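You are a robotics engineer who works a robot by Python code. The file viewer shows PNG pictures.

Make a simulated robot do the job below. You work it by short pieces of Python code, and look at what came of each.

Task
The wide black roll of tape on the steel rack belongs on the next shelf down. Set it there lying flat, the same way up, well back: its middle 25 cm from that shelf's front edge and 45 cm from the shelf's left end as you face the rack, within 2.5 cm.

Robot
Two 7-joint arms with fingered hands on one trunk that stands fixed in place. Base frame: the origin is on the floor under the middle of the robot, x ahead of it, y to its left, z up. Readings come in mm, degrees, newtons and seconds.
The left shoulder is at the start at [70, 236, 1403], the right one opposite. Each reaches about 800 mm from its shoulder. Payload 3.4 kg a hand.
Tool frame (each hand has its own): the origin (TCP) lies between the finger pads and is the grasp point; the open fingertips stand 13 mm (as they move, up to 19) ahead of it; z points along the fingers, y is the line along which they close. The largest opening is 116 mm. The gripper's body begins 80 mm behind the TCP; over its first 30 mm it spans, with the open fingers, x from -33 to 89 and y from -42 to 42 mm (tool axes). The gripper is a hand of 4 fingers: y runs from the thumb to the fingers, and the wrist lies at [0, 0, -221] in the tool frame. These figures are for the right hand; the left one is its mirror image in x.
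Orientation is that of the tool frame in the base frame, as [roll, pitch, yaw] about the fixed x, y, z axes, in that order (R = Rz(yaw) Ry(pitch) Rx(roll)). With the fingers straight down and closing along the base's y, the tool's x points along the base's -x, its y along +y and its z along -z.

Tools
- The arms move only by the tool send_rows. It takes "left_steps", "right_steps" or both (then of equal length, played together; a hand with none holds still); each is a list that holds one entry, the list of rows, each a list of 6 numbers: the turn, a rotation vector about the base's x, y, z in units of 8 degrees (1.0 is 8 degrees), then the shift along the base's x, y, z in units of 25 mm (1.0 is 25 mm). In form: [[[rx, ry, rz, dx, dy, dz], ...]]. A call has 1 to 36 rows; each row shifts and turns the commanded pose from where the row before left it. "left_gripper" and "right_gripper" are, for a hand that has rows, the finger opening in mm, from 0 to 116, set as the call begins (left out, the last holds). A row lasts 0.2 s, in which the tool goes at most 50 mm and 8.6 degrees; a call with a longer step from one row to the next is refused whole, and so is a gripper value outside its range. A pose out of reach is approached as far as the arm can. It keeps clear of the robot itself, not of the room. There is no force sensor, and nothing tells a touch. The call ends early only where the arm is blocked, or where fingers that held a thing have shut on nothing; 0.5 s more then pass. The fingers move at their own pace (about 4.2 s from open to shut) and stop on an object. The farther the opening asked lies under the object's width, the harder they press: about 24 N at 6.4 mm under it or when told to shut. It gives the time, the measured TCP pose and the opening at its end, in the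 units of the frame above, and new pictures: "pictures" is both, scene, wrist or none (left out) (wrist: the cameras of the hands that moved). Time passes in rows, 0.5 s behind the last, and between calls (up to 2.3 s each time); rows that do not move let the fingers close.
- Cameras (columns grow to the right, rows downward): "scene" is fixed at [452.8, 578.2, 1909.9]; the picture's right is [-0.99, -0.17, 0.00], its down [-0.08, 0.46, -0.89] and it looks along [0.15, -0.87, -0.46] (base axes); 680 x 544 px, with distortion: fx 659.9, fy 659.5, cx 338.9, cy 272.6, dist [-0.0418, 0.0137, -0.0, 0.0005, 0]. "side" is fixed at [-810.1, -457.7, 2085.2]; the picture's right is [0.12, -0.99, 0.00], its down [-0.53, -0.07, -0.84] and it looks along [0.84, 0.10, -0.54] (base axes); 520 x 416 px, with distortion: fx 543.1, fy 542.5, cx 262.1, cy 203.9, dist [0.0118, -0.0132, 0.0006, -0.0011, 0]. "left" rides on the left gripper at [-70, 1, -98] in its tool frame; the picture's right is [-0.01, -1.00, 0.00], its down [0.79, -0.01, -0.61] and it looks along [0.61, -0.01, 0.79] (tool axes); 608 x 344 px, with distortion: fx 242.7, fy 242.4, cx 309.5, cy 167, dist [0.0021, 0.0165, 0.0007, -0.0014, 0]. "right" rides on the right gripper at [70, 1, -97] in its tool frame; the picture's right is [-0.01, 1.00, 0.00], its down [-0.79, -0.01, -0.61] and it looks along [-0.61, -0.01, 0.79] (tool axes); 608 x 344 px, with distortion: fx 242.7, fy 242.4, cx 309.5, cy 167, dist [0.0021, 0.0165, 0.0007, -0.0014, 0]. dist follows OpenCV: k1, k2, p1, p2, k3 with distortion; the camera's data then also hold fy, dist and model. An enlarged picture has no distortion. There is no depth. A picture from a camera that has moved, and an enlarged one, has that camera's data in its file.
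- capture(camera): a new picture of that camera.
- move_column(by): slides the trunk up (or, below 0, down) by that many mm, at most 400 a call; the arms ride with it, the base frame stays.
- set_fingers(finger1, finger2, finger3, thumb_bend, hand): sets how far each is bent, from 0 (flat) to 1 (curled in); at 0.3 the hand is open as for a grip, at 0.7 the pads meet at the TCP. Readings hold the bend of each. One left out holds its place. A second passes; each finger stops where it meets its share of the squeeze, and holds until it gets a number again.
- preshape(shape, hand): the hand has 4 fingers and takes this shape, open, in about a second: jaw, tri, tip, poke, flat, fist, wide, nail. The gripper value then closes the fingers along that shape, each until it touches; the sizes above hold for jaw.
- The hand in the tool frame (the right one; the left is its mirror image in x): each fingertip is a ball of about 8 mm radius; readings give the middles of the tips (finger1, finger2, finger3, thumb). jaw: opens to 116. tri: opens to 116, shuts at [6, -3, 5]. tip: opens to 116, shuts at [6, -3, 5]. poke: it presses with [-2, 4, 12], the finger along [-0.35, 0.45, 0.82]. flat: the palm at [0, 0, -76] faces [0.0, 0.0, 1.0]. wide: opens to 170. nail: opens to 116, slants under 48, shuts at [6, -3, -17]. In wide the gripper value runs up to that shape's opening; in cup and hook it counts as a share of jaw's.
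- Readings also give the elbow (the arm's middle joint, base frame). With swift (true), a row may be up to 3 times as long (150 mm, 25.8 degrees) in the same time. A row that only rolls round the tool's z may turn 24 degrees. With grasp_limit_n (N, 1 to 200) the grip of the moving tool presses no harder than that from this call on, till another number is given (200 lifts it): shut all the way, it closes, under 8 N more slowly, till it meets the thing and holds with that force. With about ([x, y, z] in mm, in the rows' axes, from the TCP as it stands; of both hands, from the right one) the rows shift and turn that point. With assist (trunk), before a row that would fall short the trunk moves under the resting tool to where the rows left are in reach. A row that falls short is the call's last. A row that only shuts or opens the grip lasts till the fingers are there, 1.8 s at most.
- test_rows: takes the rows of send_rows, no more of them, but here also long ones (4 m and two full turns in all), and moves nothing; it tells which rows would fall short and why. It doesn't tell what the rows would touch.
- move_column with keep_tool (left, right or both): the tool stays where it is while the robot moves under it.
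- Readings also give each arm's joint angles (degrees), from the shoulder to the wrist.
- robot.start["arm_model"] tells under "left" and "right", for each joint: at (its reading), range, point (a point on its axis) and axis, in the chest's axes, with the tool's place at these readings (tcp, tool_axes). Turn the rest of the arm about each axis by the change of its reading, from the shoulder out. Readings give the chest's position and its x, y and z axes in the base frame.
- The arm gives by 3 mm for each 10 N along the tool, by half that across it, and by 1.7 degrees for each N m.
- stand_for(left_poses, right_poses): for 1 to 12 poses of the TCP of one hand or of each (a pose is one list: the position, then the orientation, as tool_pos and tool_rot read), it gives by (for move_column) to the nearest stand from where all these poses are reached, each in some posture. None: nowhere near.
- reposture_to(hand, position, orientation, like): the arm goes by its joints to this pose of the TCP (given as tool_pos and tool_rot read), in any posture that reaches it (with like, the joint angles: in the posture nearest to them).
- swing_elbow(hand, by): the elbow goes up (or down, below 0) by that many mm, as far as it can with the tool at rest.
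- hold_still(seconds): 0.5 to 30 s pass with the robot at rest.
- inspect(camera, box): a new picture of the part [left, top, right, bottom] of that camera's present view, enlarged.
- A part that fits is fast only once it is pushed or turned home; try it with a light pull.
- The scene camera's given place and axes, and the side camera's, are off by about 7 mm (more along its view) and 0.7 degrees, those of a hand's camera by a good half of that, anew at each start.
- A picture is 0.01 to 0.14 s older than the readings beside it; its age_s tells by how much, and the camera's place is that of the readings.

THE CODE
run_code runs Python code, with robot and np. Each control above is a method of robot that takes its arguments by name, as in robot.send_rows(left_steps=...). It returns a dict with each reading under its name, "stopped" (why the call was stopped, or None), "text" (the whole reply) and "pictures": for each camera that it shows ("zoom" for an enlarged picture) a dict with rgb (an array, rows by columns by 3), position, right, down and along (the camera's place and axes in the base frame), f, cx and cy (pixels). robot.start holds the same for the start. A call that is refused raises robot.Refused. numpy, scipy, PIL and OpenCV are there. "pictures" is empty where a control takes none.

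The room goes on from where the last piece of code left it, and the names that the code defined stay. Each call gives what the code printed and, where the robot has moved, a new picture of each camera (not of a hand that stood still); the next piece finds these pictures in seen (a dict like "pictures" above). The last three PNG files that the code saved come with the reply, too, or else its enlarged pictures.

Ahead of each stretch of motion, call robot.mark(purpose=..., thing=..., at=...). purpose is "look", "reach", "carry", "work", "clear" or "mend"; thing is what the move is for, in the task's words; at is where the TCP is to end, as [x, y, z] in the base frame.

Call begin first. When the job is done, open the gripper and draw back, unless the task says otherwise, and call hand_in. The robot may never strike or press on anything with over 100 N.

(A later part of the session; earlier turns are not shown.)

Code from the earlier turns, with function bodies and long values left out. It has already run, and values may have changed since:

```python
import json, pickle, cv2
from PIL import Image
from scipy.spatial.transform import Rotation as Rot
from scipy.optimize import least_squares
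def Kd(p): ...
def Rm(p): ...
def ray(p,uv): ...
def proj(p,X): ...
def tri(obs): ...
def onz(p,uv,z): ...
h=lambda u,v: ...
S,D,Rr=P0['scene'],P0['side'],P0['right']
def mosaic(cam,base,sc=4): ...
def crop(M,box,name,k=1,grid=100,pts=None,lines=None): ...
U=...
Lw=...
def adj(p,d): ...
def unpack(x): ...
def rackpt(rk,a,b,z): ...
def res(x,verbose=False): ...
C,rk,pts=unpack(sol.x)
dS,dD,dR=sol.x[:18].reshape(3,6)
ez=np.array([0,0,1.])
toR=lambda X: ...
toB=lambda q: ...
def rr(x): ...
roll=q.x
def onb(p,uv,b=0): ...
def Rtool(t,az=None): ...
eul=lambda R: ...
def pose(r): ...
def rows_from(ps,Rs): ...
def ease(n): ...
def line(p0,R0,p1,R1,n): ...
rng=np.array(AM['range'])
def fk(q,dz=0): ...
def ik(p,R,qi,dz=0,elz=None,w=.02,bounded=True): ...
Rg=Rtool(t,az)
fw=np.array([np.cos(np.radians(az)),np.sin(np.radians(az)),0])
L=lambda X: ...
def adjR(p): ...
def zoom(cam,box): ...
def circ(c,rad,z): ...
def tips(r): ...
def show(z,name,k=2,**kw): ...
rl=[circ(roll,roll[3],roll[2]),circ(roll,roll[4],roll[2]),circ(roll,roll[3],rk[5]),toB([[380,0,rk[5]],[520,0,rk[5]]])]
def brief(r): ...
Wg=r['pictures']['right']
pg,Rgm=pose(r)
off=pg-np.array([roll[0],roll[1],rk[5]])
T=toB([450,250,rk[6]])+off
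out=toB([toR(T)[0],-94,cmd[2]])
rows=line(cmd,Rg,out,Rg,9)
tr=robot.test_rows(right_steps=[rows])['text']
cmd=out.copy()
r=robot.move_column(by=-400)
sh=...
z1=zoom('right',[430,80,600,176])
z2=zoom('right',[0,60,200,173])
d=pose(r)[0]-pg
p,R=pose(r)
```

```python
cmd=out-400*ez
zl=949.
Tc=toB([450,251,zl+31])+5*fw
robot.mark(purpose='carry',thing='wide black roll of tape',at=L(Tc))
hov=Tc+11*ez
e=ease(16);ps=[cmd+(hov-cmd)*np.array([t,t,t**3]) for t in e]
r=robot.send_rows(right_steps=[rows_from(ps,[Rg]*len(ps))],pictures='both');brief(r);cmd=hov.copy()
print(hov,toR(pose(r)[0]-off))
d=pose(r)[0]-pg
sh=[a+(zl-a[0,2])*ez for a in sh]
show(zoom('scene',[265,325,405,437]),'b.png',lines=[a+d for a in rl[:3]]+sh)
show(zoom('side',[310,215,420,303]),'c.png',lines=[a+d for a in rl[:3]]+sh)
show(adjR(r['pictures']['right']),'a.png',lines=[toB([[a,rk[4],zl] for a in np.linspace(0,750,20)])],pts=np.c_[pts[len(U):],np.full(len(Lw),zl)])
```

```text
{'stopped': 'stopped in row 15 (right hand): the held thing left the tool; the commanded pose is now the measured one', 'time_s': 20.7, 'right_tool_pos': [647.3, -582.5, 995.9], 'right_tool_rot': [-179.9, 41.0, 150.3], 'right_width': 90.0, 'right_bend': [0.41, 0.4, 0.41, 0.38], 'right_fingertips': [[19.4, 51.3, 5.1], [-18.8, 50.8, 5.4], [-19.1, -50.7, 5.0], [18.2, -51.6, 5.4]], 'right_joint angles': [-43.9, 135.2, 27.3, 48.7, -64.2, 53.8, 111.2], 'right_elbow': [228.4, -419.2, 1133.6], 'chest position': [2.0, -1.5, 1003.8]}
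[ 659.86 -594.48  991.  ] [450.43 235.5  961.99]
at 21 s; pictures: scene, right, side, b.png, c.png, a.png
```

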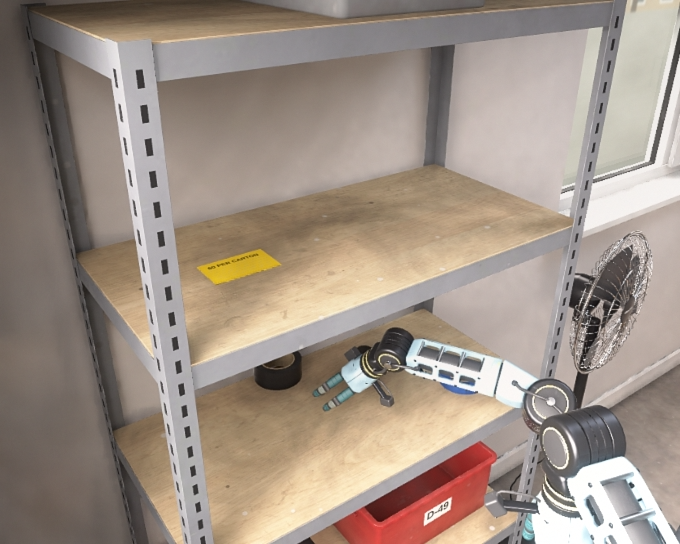

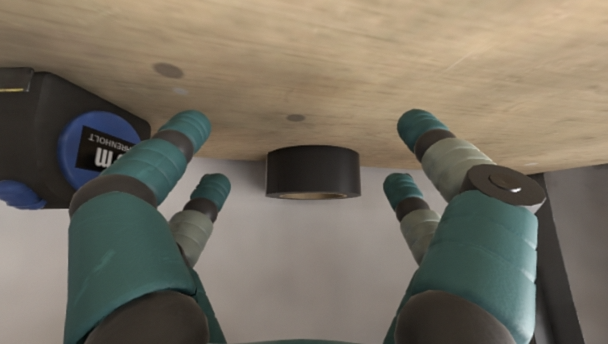

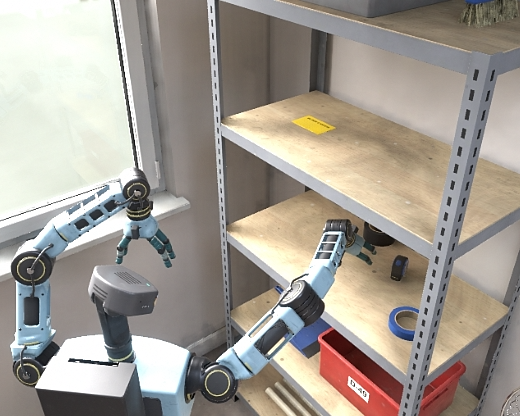

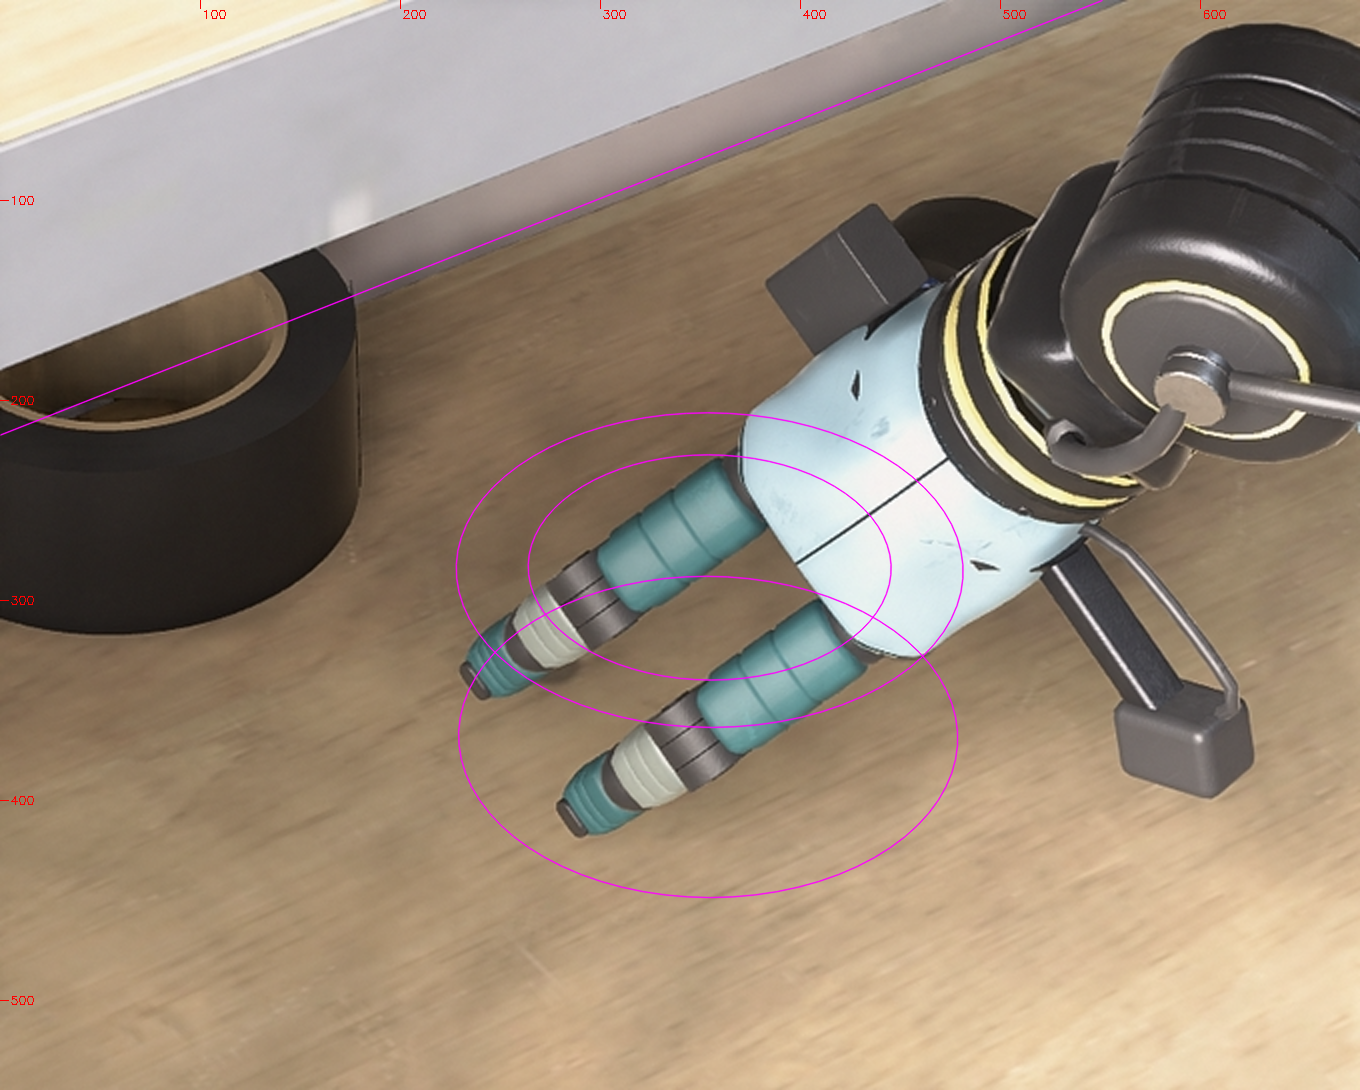

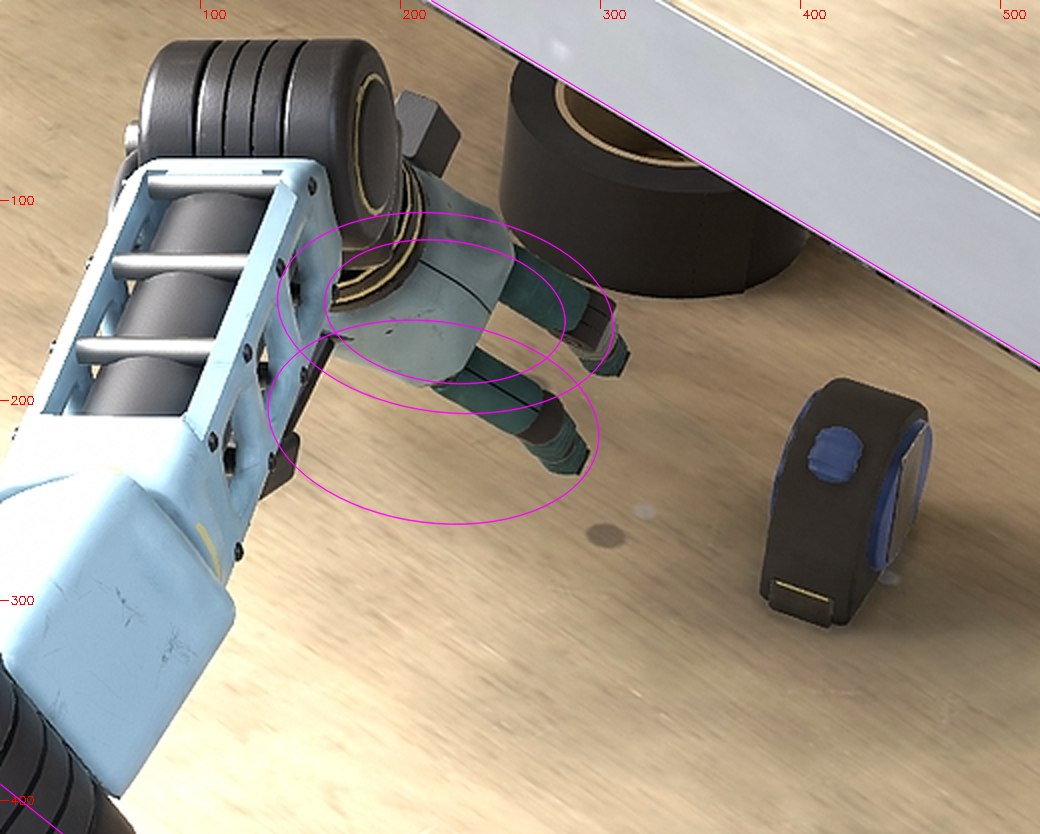

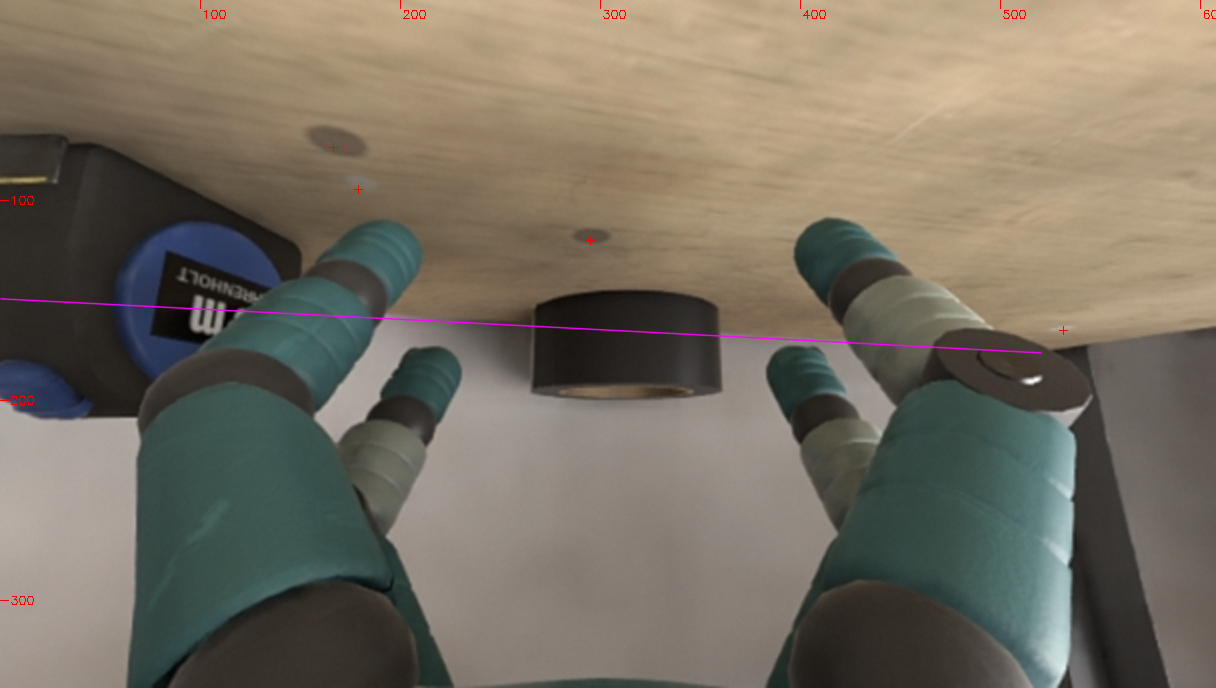

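```python
print(r['text'])
zs2=zoom('scene',[225,325,338,415]);zd2=zoom('side',[340,200,427,270]);zr2=zoom('right',[255,138,375,206])
def fitroll(obs,x0):
    def rr(x):
        o=[]
        for c,k,uvs in obs:
            cc=proj(c,circ(x,{'core':roll[4],'in':roll[5]}.get(k,roll[3]),x[2]+(0 if k=='bot' else 48))).astype(np.float32)
            for uv in uvs: o.append(cv2.pointPolygonTest(cc,(float(uv[0]),float(uv[1])),True))
        return o
    q=least_squares(rr,x0,diff_step=1e-4);print(q.fun);return q.x
print(toR(onz(adj(S,dS),(277,390),947)),toR(onz(adj(D,dD),(382,246),947)))
show(zs2,'a.png');show(zd2,'b.png');show(zr2,'c.png')
```

```text
time_s: 20.7
left_tool_pos: [285.8, -3.4, 1199.8]
left_tool_rot: [-179.9, -0.1, -179.9]
left_width: 115.9
left_shape: jaw
left_bend: [0.3, 0.3, 0.3, 0.3]
left_fingertips: [[-19.1, 65.6, 5.1], [18.4, 66.0, 5.0], [18.8, -66.1, 4.6], [-18.9, -66.4, 4.6]]
left_joint angles: [165.1, 3.5, -110.3, 61.5, -16.8, 115.3, -28.3]
left_elbow: [150.4, 223.3, 1267.3]
right_tool_pos: [647.3, -582.5, 995.9]
right_tool_rot: [-179.9, 41.0, 150.3]
right_width: 90.0
right_shape: wide
right_bend: [0.41, 0.4, 0.41, 0.38]
right_fingertips: [[19.4, 51.3, 5.1], [-18.8, 50.8, 5.4], [-19.1, -50.7, 5.0], [18.2, -51.6, 5.4]]
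right_joint angles: [-43.9, 135.2, 27.3, 48.7, -64.2, 53.8, 111.2]
right_elbow: [228.4, -419.2, 1133.6]
right joints allow a turn about the tool's z of: [60.0, -280.0]
trunk travel left (down, up): [-510.0, 430.0]
chest position: [2.0, -1.5, 1003.8]
chest axes: [[1.0, 0.0, -0.0021], [0.0, 1.0, 0.0016], [0.0021, -0.0016, 1.0]]
stopped in row 15 (right hand): the held thing left the tool; the commanded pose is now the measured one
[366.56 361.06 947.  ] [443.28 375.35 947.  ]
at 21 s; pictures: a.png, b.png, c.png
```

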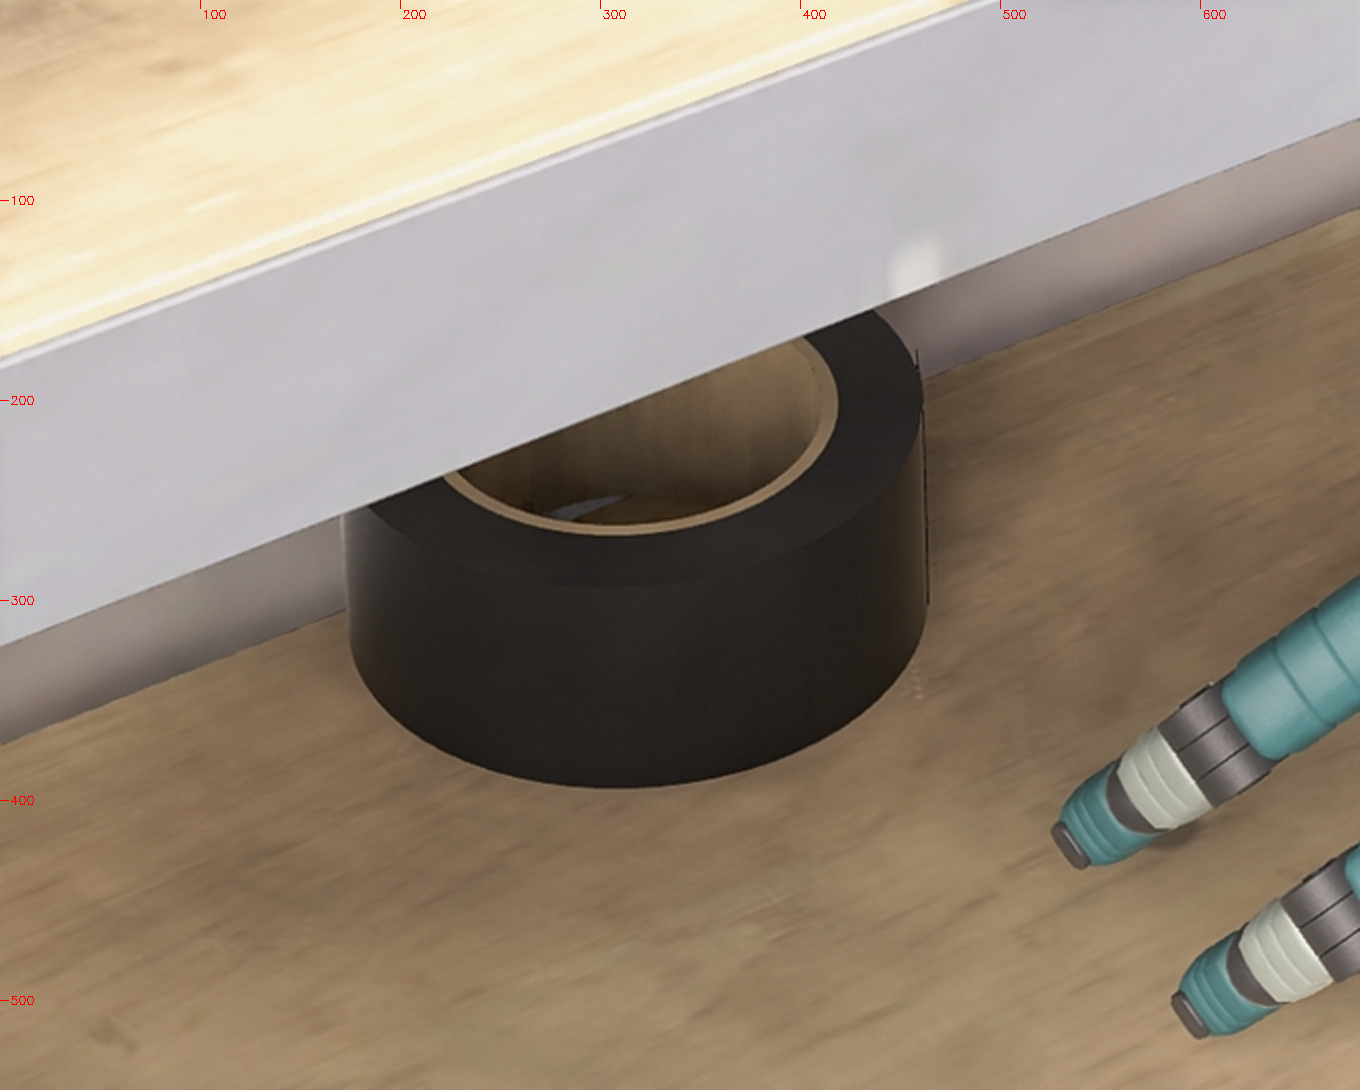

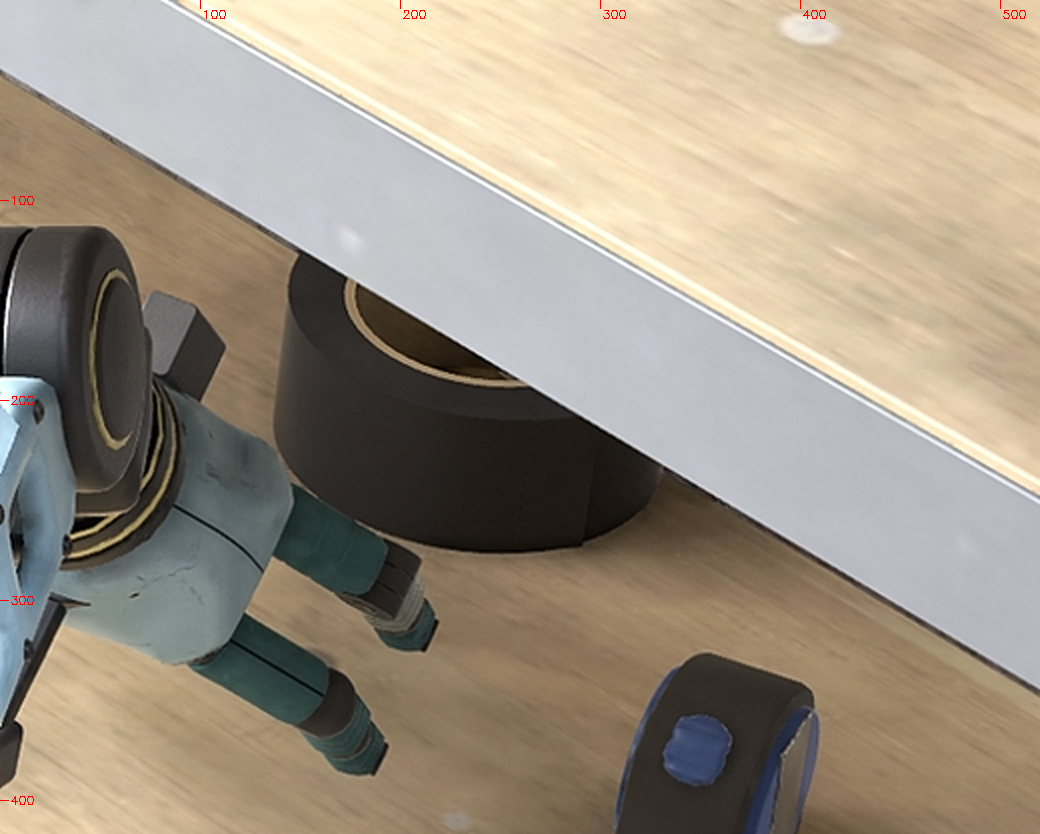

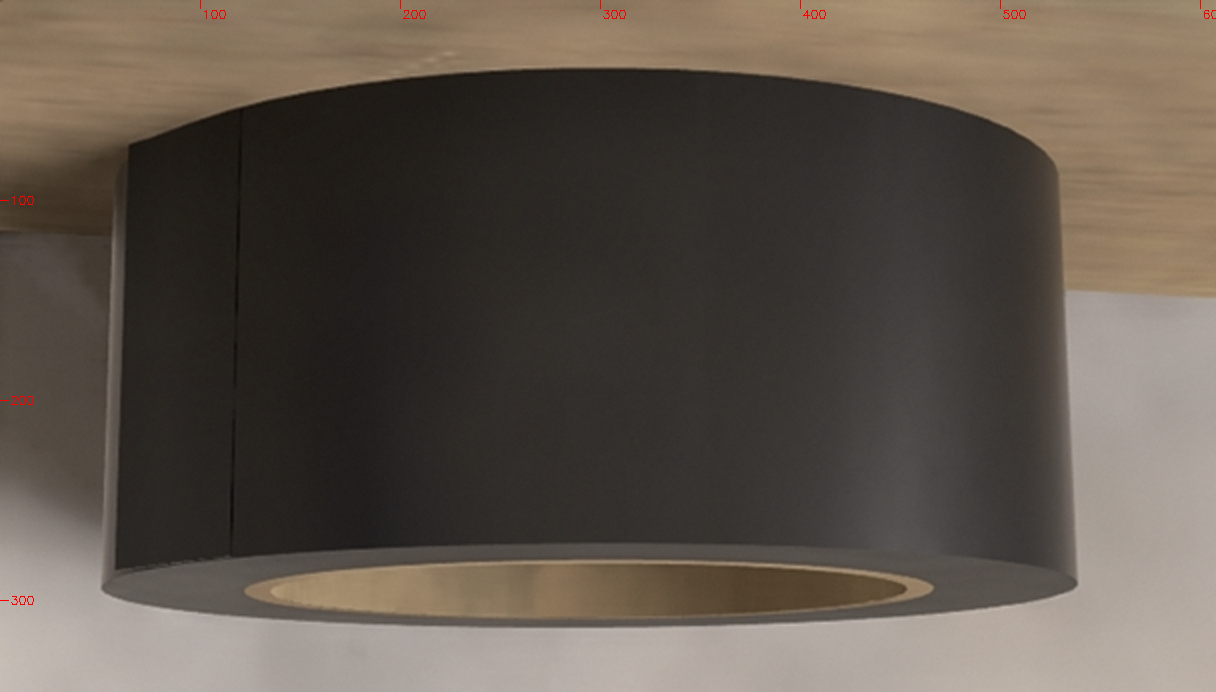

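```python
H2=lambda l:[h(*a) for a in l]
roll2=fitroll([(zs2,'core',H2([(838,405),(615,535),(443,478)])),(zs2,'top',H2([(922,400),(872,311)])),(zs2,'bot',H2([(620,788),(400,715),(850,720)])),
(zd2,'core',H2([(344,295),(500,387)])),(zd2,'top',H2([(288,290)])),(zd2,'bot',H2([(500,551),(640,510)])),
(zr2,'core',H2([(244,591),(934,587),(600,559)])),(zr2,'top',H2([(102,588),(1077,582),(600,627),(600,543)])),(zr2,'bot',H2([(605,68)]))],toB([405,410,947]))
print(roll2,toR(roll2))
qn=np.array(r['right_joint angles']);ps_,_=fk(qn,-399);print(ps_)
shd=ps_[1];v=roll2-shd;print(np.linalg.norm(v[:2]),np.degrees(np.arctan2(v[1],v[0])))
for e4 in (2,5,10,15,20,25,30,40,50):
    q=qn.copy();q[3]=e4;pp=fk(q)[0];print(e4,np.linalg.norm(pp[5]-pp[1]))
```

```text
[ 0.18 -1.64 -1.14 -0.3   2.03 -1.78  1.97 -0.82  1.78 -2.28  1.78 -1.13
 -2.95  1.    0.19  1.04  0.86  0.12 -0.49  1.47  1.65]
[ 804.42 -667.09  947.36] [397.58 409.3  947.36]
[[  69.6  -170.1  1003.8 ]
 [  69.61 -237.   1003.81]
 [ 109.97 -294.75 1045.74]
 [ 228.95 -420.37 1132.67]
 [ 317.82 -463.08 1155.78]
 [ 518.77 -508.63 1166.05]
 [ 550.24 -526.56 1124.66]
 [ 645.11 -581.02  999.28]]
851.4163033171843 -30.341036236598093
2 577.8365983513025
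5 578.8781063297644
10 579.7344324156231
15 579.4901165808297
20 578.1456274506529
25 575.7035447055547
30 572.1685546039251
40 561.8490779709375
50 547.2664216962474
at 21 s; pictures: none, as the robot has not moved
```

```python
from scipy.optimize import minimize
zl=roll2[2];u=np.r_[v[:2],0]/np.linalg.norm(v[:2]);lf=np.cross(ez,u)
camp=np.array([[x,y,z] for x,z in ((80,-88),(94,-110),(85,-128)) for y in (-14,14)],float)
def best(tip,phi,dz=None,marg=1,q_init=None,clear=9):
    tip=np.array(tip,float)
    def parts(x):
        ps,R=fk(x[:7],x[7] if dz is None else dz);return ps,R,ps[-1]+R@tip
    def eq(x):
        ps,R,tp=parts(x);d=-R[2]
        return [(tp-roll2)@lf,tp[2]-(zl+56),100*(d[1]*np.cos(np.radians(phi))-d[0]*np.sin(np.radians(phi)))]
    def iq(x):
        ps,R,tp=parts(x);return np.r_[(ps[-1]+camp@R.T)[:,2]-zl-clear,ps[5][2]-zl-80]
    o=minimize(lambda x:-(parts(x)[2]-roll2)@u,np.r_[q_init,-399],method='SLSQP',bounds=[(a+marg,b-marg) for a,b in rng]+[(-600,-200)],constraints=[dict(type='eq',fun=eq),dict(type='ineq',fun=iq)],options=dict(maxiter=500))
    ps,R,tp=parts(o.x);print(o.success,'tip from centre',round(o.fun,1),'q',o.x,'wrist z',ps[5][2].round(),'rot',np.array(eul(Rot.from_matrix(R))));return ps[-1],Rot.from_matrix(R)
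pn,Rn=pose(r)
qi=[-60,143,20,25,-60,25,110]
for phi in (0,-10,-20):
    best([19,-66,5],phi,q_init=qi)
    pb,Rb=best([19,-66,5],phi,dz=-399,q_init=qi)
    for ex in (-10,-5,0,5,10,20):
        print('  ',ex,robot.test_rows(right_steps=[line(pn,Rn,pb+ex*u,Rb,12)])['text'].split('\n')[0])
best([-19,66,5],180,q_init=[-60,143,20,25,-60,25,-70]);
```

```text
True tip from centre 55.8 q [ -65.    146.      7.95   27.45   39.38   16.91   27.07 -400.72] wrist z 1073.0 rot [180.    76.91 168.64]
True tip from centre 55.8 q [ -65.    146.      7.69   27.75   40.58   16.77   26.07 -399.  ] wrist z 1073.0 rot [180.    76.91 168.65]
   -10 every row is in reach
   -5 every row is in reach
   0 every row is in reach
   5 right hand would fall short: row 11 (row 11: joint 1 at its end (1 is at the shoulder); short by 4.0 mm and 1.0 degrees; another posture of the arm reaches the last pose; with assist the robot looks for a place from which the rows are in reach)
   10 right hand would fall short: row 10 (row 10: joint 1 at its end (1 is at the shoulder); short by 7.0 mm and 2.0 degrees; the last pose is in reach with the trunk moved by 50.0 mm; with assist the robot looks for a place from which the rows are in reach)
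   20 right hand would fall short: row 9, 10, 11 (row 9: joint 1 at its end (1 is at the shoulder); short by 5.0 mm and 1.0 degrees; no clear posture reaches the last pose from here; with assist the robot looks for a place from which the rows are in reach)
True tip from centre 54.0 q [ -65.    146.      7.94   27.44   53.69   14.14   23.53 -406.97] wrist z 1067.0 rot [130.91  76.87 117.52]
True tip from centre 54.1 q [ -65.    146.      6.76   28.83   60.64   13.92   17.43 -399.  ] wrist z 1067.0 rot [130.91  76.87 117.58]
   -10 every row is in reach
   -5 every row is in reach
   0 every row is in reach
   5 right hand would fall short: row 11 (row 11: joint 1 at its end (1 is at the shoulder); short by 6.0 mm and 2.0 degrees; another posture of the arm reaches the last pose; with assist the robot looks for a place from which the rows are in reach)
   10 right hand would fall short: row 10 (row 10: joint 1 at its end (1 is at the shoulder); short by 7.0 mm and 2.0 degrees; the last pose is in reach with the trunk moved by 50.0 mm; with assist the robot looks for a place from which the rows are in reach)
   20 right hand would fall short: row 9, 10, 11 (row 9: joint 1 at its end (1 is at the shoulder); short by 5.0 mm and 1.0 degrees; no clear posture reaches the last pose from here; with assist the robot looks for a place from which the rows are in reach)
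True tip from centre 51.5 q [ -65.    146.      8.63   30.31  -83.69   -9.94  171.   -405.5 ] wrist z 1055.0 rot [98.15 69.81 81.35]
True tip from centre 51.7 q [ -65.    146.      6.01   31.11  -81.63  -12.53  171.   -399.  ] wrist z 1055.0 rot [98.15 69.81 82.68]
   -10 every row is in reach
   -5 every row is in reach
   0 right hand would fall short: row 11 (row 11: joint 1 at its end (1 is at the shoulder); short by 6.0 mm and 2.0 degrees; another posture of the arm reaches the last pose; with assist the robot looks for a place from which the rows are in reach)
   5 right hand would fall short: row 10 (row 10: joint 1 at its end (1 is at the shoulder); short by 3.0 mm and 1.0 degrees; another posture of the arm reaches the last pose; with assist the robot looks for a place from which the rows are in reach)
   10 right hand would fall short: row 10 (row 10: joint 1 at its end (1 is at the shoulder); short by 5.0 mm and 2.0 degrees; another posture of the arm reaches the last pose; with assist the robot looks for a place from which the rows are in reach)
   20 right hand would fall short: row 9, 10, 11 (row 9: joint 1 at its end (1 is at the shoulder); short by 5.0 mm and 2.0 degrees; no clear posture reaches the last pose from here; with assist the robot looks for a place from which the rows are in reach)
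True tip from centre 46.6 q [ -65.    146.      7.85   27.44  -96.78  -14.78  -15.07 -446.54] wrist z 1027.0 rot [-180.    -88.73  -12.16]
at 21 s; pictures: scene, side
```

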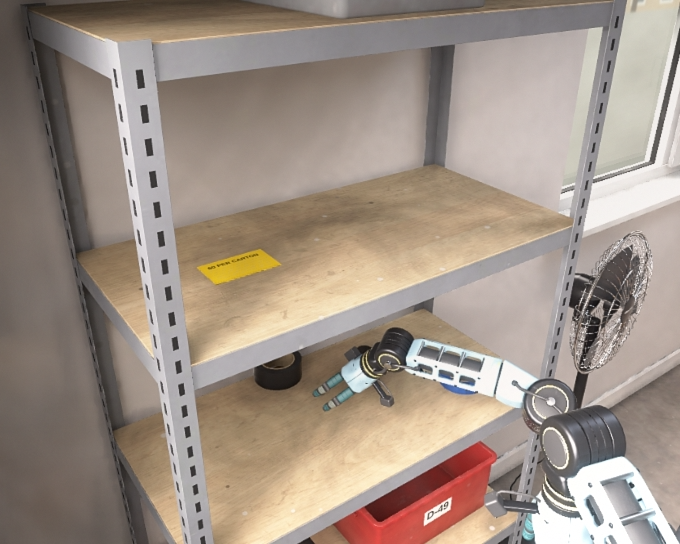

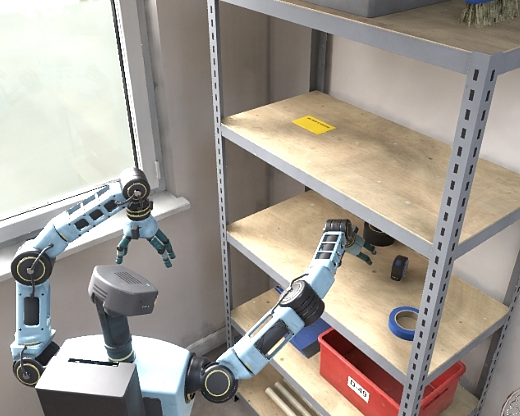

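```python
def Rdrag(yaw,pitch,th):
    return Rtool(90-pitch,np.degrees(np.arctan2(u[1],u[0]))+yaw)*Rot.from_euler('z',th,degrees=True)
def hull(p,R,tipsl):
    pts_=np.vstack([camp,[[x,y,z] for x in(-33,33) for y in(-42,45) for z in(-76,-125)],[[-60,y,z] for y in(-10,10) for z in(-95,-135)]])
    return np.vstack([p+R.apply(pts_),p+R.apply(tipsl)-9*ez])
def path_in(tip,yaw,pitch,th,dist,hz,n=20):
    tip=np.array(tip,float);Re=Rdrag(yaw,pitch,th)
    pe=roll2-dist*u+(56+hz)*ez-Re.apply(tip)
    w0=pn+Rn.apply([0,0,-221]);w1=pe+Re.apply([0,0,-221])
    ps,Rs=[pn],[Rn]
    for t in ease(n)[1:]:
        a=min(1,t/.85);a=1-(1-a)**1.6
        R=Rdrag(.6+(yaw-.6)*a,49+(pitch-49)*a,th*min(1,t/.95));Rs.append(R)
        w=w0+(w1-w0)*np.array([t**2,t**2,t]);ps.append(w+R.apply([0,0,221]))
    return ps,Rs
tipf=[-19,34,13];tl=[[19,34,13],[-19,34,13],[-19,-34,13],[19,-34,13]]
for yaw in (10,13):
  for dist in (52,50,48,46):
    ps,Rs=path_in(tipf,yaw,8,160,dist,8)
    print(yaw,dist,robot.test_rows(right_steps=[rows_from(ps,Rs)+[[0,0,0,0,0,-.25]]*2])['text'].split('\n')[0])
ps,Rs=path_in(tipf,12,8,160,50,8);q=qn
for p,R,row in zip(ps[1:],Rs[1:],rows_from(ps,Rs)):
    q,e,el=ik(p,R,q,-399);hh=toR(hull(p,R,tl));print(q.round(),round(e,1),'minz',hh[:,2].min().round(),'max a',hh[:,0].max().round(),'tip',toR(p+R.apply(tipf)).round(),round(8*np.linalg.norm(row[:3]),1))
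```

```text
10 52 every row is in reach
10 50 every row is in reach
10 48 right hand would fall short: row 22 (row 22: joint 1 at its end (1 is at the shoulder); short by 6.0 mm and 0.0 degrees; another posture of the arm reaches the last pose; with assist the robot looks for a place from which the rows are in reach)
10 46 every row is in reach
13 52 every row is in reach
13 50 every row is in reach
13 48 every row is in reach
13 46 every row is in reach
[-45. 135.  28.  48. -64.  53. 112.] 0.0 minz 965.0 max a 517.0 tip [ 409.  253. 1000.] 1.3
[-45. 135.  27.  48. -64.  51. 115.] 0.0 minz 965.0 max a 514.0 tip [ 408.  259. 1004.] 3.6
[-45. 135.  27.  49. -64.  48. 121.] 0.0 minz 965.0 max a 510.0 tip [ 406.  267. 1010.] 5.6
[-45. 135.  26.  49. -65.  44. 129.] 0.0 minz 966.0 max a 509.0 tip [ 403.  277. 1018.] 7.4
[-45. 135.  25.  50. -65.  39. 138.] 0.0 minz 968.0 max a 510.0 tip [ 401.  287. 1028.] 9.0
[-45. 135.  23.  50. -66.  34. 149.] 0.0 minz 970.0 max a 510.0 tip [ 400.  297. 1038.] 10.3
[-45. 136.  22.  51. -66.  28. 160.] 0.0 minz 974.0 max a 508.0 tip [ 399.  306. 1049.] 11.3
[-46. 137.  18.  51. -63.  22. 172.] 0.0 minz 978.0 max a 506.0 tip [ 400.  315. 1058.] 12.1
[-45. 143.   4.  51. -38.  12. 172.] 0.0 minz 984.0 max a 509.0 tip [ 402.  322. 1065.] 12.6
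[-46. 145.   1.  50. -23.   7. 172.] 0.0 minz 991.0 max a 508.0 tip [ 405.  328. 1068.] 12.8
[-48. 144.   3.  49. -11.   4. 172.] 0.0 minz 995.0 max a 505.0 tip [ 407.  334. 1069.] 12.8
[-50. 142.   7.  48.  -3.   2. 172.] 0.0 minz 994.0 max a 503.0 tip [ 409.  339. 1066.] 12.5
[-53. 140.  13.  46.   4.   0. 172.] 0.0 minz 994.0 max a 499.0 tip [ 411.  343. 1060.] 11.9
[-56. 138.  19.  44.  11.  -0. 172.] 0.0 minz 993.0 max a 493.0 tip [ 411.  348. 1051.] 11.1
[-59. 137.  24.  42.  18.  -0. 172.] 0.0 minz 991.0 max a 489.0 tip [ 412.  351. 1041.] 10.1
[-61. 138.  26.  39.  26.   0. 172.] 0.0 minz 987.0 max a 488.0 tip [ 412.  354. 1029.] 8.8
[-63. 138.  27.  37.  34.   1. 172.] 0.0 minz 981.0 max a 487.0 tip [ 411.  357. 1019.] 7.3
[-65. 139.  27.  35.  36.   2. 172.] 0.0 minz 976.0 max a 486.0 tip [ 411.  359. 1015.] 1.8
[-66. 139.  27.  34.  37.   3. 172.] 0.0 minz 974.0 max a 486.0 tip [ 410.  360. 1012.] 0.0
[-66. 140.  26.  33.  41.   3. 168.] 0.0 minz 973.0 max a 486.0 tip [ 410.  361. 1011.] 0.0
at 21 s; pictures: scene, side
```

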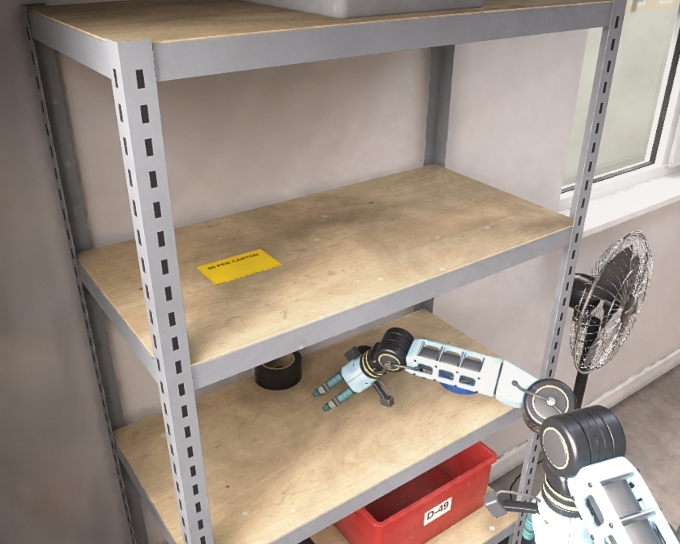

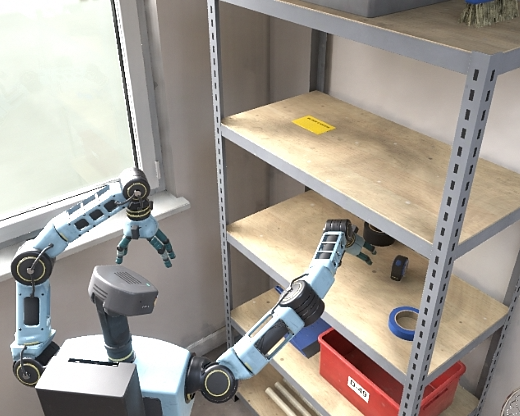

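```python
def clear_tm(hh):
    lo=np.array([550,255,900]);hi=np.array([620,350,1022]);return np.linalg.norm(np.maximum(0,np.maximum(lo-hh,hh-hi)),axis=1).min()
def path_in(tip,yaw,pitch,th,dist,hz,n=28):
    tip=np.array(tip,float);Re=Rdrag(yaw,pitch,th)
    pe=roll2-dist*u+(56+hz)*ez-Re.apply(tip)
    w0=pn+Rn.apply([0,0,-221]);w1=pe+Re.apply([0,0,-221])
    ps,Rs=[pn],[Rn]
    sp=np.minimum(1,np.minimum(np.arange(1,n+1),np.arange(n,0,-1))/5);tt=np.cumsum(sp)/sp.sum()
    for t in tt:
        a=1-(1-min(t,1))**1.2
        R=Rdrag(.6+(yaw-.6)*a,49+(pitch-49)*a,th*t);Rs.append(R)
        w=w0+(w1-w0)*np.array([t**1.5,t**1.5,t]);ps.append(w+R.apply([0,0,221]))
    return ps,Rs
tipf=[-19,-34,13]
for yaw in (-7,-9,-11):
  for dist in (52,50,48,46,44):
    ps,Rs=path_in(tipf,yaw,8,-160,dist,8)
    print(yaw,dist,robot.test_rows(right_steps=[rows_from(ps,Rs)+[[0,0,0,0,0,-.25]]*2])['text'].split('\n')[0])
ps,Rs=path_in(tipf,-8,8,-160,49,8);q=qn
for p,R,row in zip(ps[1:],Rs[1:],rows_from(ps,Rs)):
    q,e,el=ik(p,R,q,-399);hh=toR(hull(p,R,tl));print(q.round(),round(e,1),'minz',hh[:,2].min().round(),'tm',clear_tm(hh).round(),'tip',toR(p+R.apply(tipf)).round(),round(8*np.linalg.norm(row[:3]),1),np.linalg.norm((p+R.apply(tl)-roll2)[:,:2],axis=1).round())
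```

```text
-7 52 every row is in reach
-7 50 every row is in reach
-7 48 every row is in reach
-7 46 every row is in reach
-7 44 every row is in reach
-9 52 every row is in reach
-9 50 every row is in reach
-9 48 every row is in reach
-9 46 every row is in reach
-9 44 every row is in reach
-11 52 every row is in reach
-11 50 every row is in reach
-11 48 every row is in reach
-11 46 every row is in reach
-11 44 every row is in reach
[-45. 135.  28.  48. -64.  53. 110.] 0.0 minz 964.0 tm 68.0 tip [475. 271. 999.] 1.3 [186. 158. 158. 186.]
[-45. 135.  28.  48. -65.  52. 108.] 0.0 minz 963.0 tm 67.0 tip [ 474.  274. 1001.] 2.7 [184. 156. 155. 183.]
[-45. 135.  28.  48. -66.  51. 104.] 0.0 minz 962.0 tm 66.0 tip [ 472.  279. 1003.] 4.0 [181. 155. 150. 178.]
[-46. 135.  28.  49. -67.  49. 100.] 0.0 minz 960.0 tm 66.0 tip [ 469.  285. 1007.] 5.3 [176. 152. 143. 171.]
[-46. 135.  28.  49. -69.  47.  95.] 0.0 minz 959.0 tm 65.0 tip [ 465.  292. 1011.] 6.7 [171. 148. 135. 162.]
[-46. 135.  27.  49. -70.  44.  90.] 0.0 minz 957.0 tm 59.0 tip [ 461.  299. 1015.] 6.7 [165. 145. 128. 154.]
[-47. 135.  27.  49. -72.  42.  85.] 0.0 minz 956.0 tm 55.0 tip [ 457.  305. 1019.] 6.7 [159. 141. 120. 146.]
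[-47. 135.  27.  49. -74.  40.  81.] 0.0 minz 956.0 tm 53.0 tip [ 453.  310. 1023.] 6.7 [153. 137. 114. 139.]
[-48. 135.  27.  49. -76.  38.  76.] 0.0 minz 955.0 tm 54.0 tip [ 449.  315. 1026.] 6.7 [147. 133. 107. 131.]
[-48. 135.  26.  49. -77.  36.  71.] 0.0 minz 956.0 tm 46.0 tip [ 445.  319. 1029.] 6.7 [141. 128. 102. 125.]
[-49. 135.  26.  49. -79.  34.  67.] 0.0 minz 957.0 tm 37.0 tip [ 441.  323. 1032.] 6.7 [136. 124.  96. 118.]
[-50. 135.  25.  48. -81.  32.  63.] 0.0 minz 958.0 tm 30.0 tip [ 437.  327. 1034.] 6.7 [130. 119.  91. 112.]
[-50. 136.  24.  48. -83.  30.  59.] 0.0 minz 960.0 tm 27.0 tip [ 433.  330. 1036.] 6.7 [125. 115.  87. 106.]
[-51. 136.  23.  47. -85.  28.  55.] 0.0 minz 962.0 tm 26.0 tip [ 429.  333. 1037.] 6.7 [121. 110.  83. 100.]
[-52. 137.  22.  47. -87.  26.  52.] 0.0 minz 965.0 tm 20.0 tip [ 426.  335. 1038.] 6.8 [117. 106.  79.  95.]
[-52. 137.  21.  46. -89.  24.  49.] 0.0 minz 967.0 tm 20.0 tip [ 423.  338. 1038.] 6.8 [113. 102.  76.  89.]
[-53. 138.  20.  45. -92.  22.  46.] 0.0 minz 966.0 tm 25.0 tip [ 420.  340. 1038.] 6.8 [111.  98.  73.  84.]
[-54. 139.  18.  44. -94.  21.  43.] 0.0 minz 967.0 tm 33.0 tip [ 417.  342. 1037.] 6.8 [108.  95.  70.  80.]
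[-55. 140.  16.  43. -97.  19.  41.] 0.0 minz 967.0 tm 41.0 tip [ 415.  345. 1036.] 6.8 [106.  92.  67.  75.]
[ -56.  141.   15.   42. -100.   18.   40.] 0.0 minz 968.0 tm 39.0 tip [ 413.  347. 1034.] 6.8 [104.  89.  64.  70.]
[ -57.  142.   13.   41. -103.   16.   38.] 0.0 minz 970.0 tm 37.0 tip [ 411.  349. 1031.] 6.8 [103.  88.  62.  66.]
[ -58.  143.   11.   40. -106.   15.   37.] 0.0 minz 971.0 tm 37.0 tip [ 410.  352. 1029.] 6.8 [102.  87.  59.  62.]
[ -60.  144.    9.   38. -110.   14.   37.] 0.0 minz 973.0 tm 37.0 tip [ 410.  354. 1025.] 6.8 [101.  86.  57.  58.]
[ -61.  145.    7.   37. -113.   14.   35.] 0.0 minz 976.0 tm 39.0 tip [ 409.  357. 1021.] 6.7 [99. 86. 54. 55.]
[ -62.  145.    6.   35. -115.   13.   34.] 0.0 minz 977.0 tm 41.0 tip [ 410.  359. 1018.] 5.4 [98. 87. 52. 52.]
[ -63.  146.    5.   34. -116.   13.   33.] 0.0 minz 976.0 tm 43.0 tip [ 410.  360. 1015.] 4.0 [97. 87. 50. 50.]
[ -64.  146.    4.   33. -117.   12.   32.] 0.0 minz 974.0 tm 44.0 tip [ 410.  361. 1013.] 2.7 [96. 87. 49. 49.]
[ -65.  146.    4.   33. -116.   12.   31.] 0.0 minz 973.0 tm 45.0 tip [ 410.  362. 1011.] 1.3 [96. 88. 49. 48.]
at 21 s; pictures: scene, side
```

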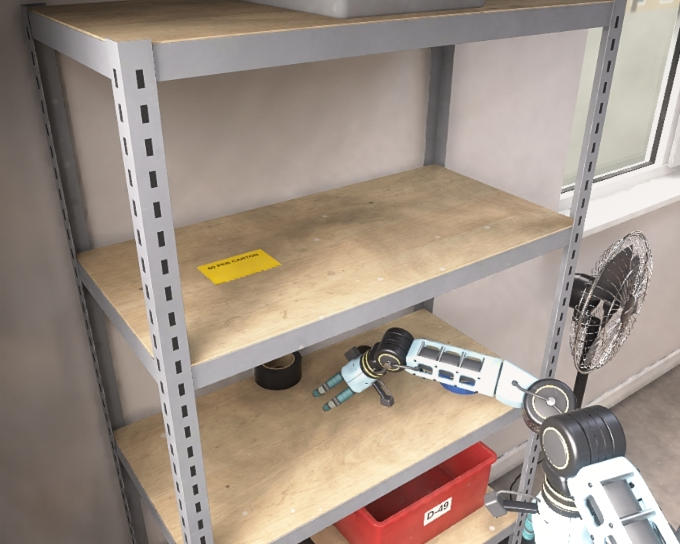

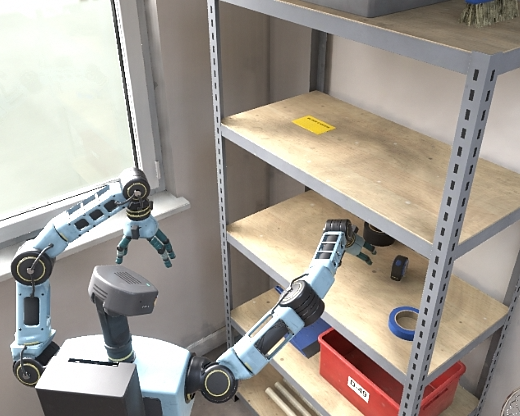

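```python
robot.mark(purpose='mend',thing='wide black roll of tape',at=L(ps[-1]))
r=robot.preshape(shape='flat',hand='right');brief(r)
show(zoom('scene',[270,320,420,440]),'b.png',pts=tips(r))
show(zoom('side',[320,210,420,290]),'c.png',pts=tips(r))
```

```text
{'stopped': None, 'time_s': 21.6, 'right_tool_pos': [647.7, -582.4, 995.6], 'right_tool_rot': [-180.0, 41.0, 150.2], 'right_width': 0.2, 'right_bend': [0.5, 0.61, 0.62, 0.0], 'right_fingertips': [[19.0, 33.0, 15.0], [-18.6, 15.6, 13.7], [-18.8, -15.0, 13.1], [17.5, 21.9, 1.2]], 'right_joint angles': [-44.0, 135.2, 27.3, 48.7, -64.3, 53.7, 111.3], 'right_elbow': [230.1, -419.9, 1134.3], 'chest position': [2.2, -1.5, 1003.8]}
at 22 s; pictures: scene, right, side, b.png, c.png
```

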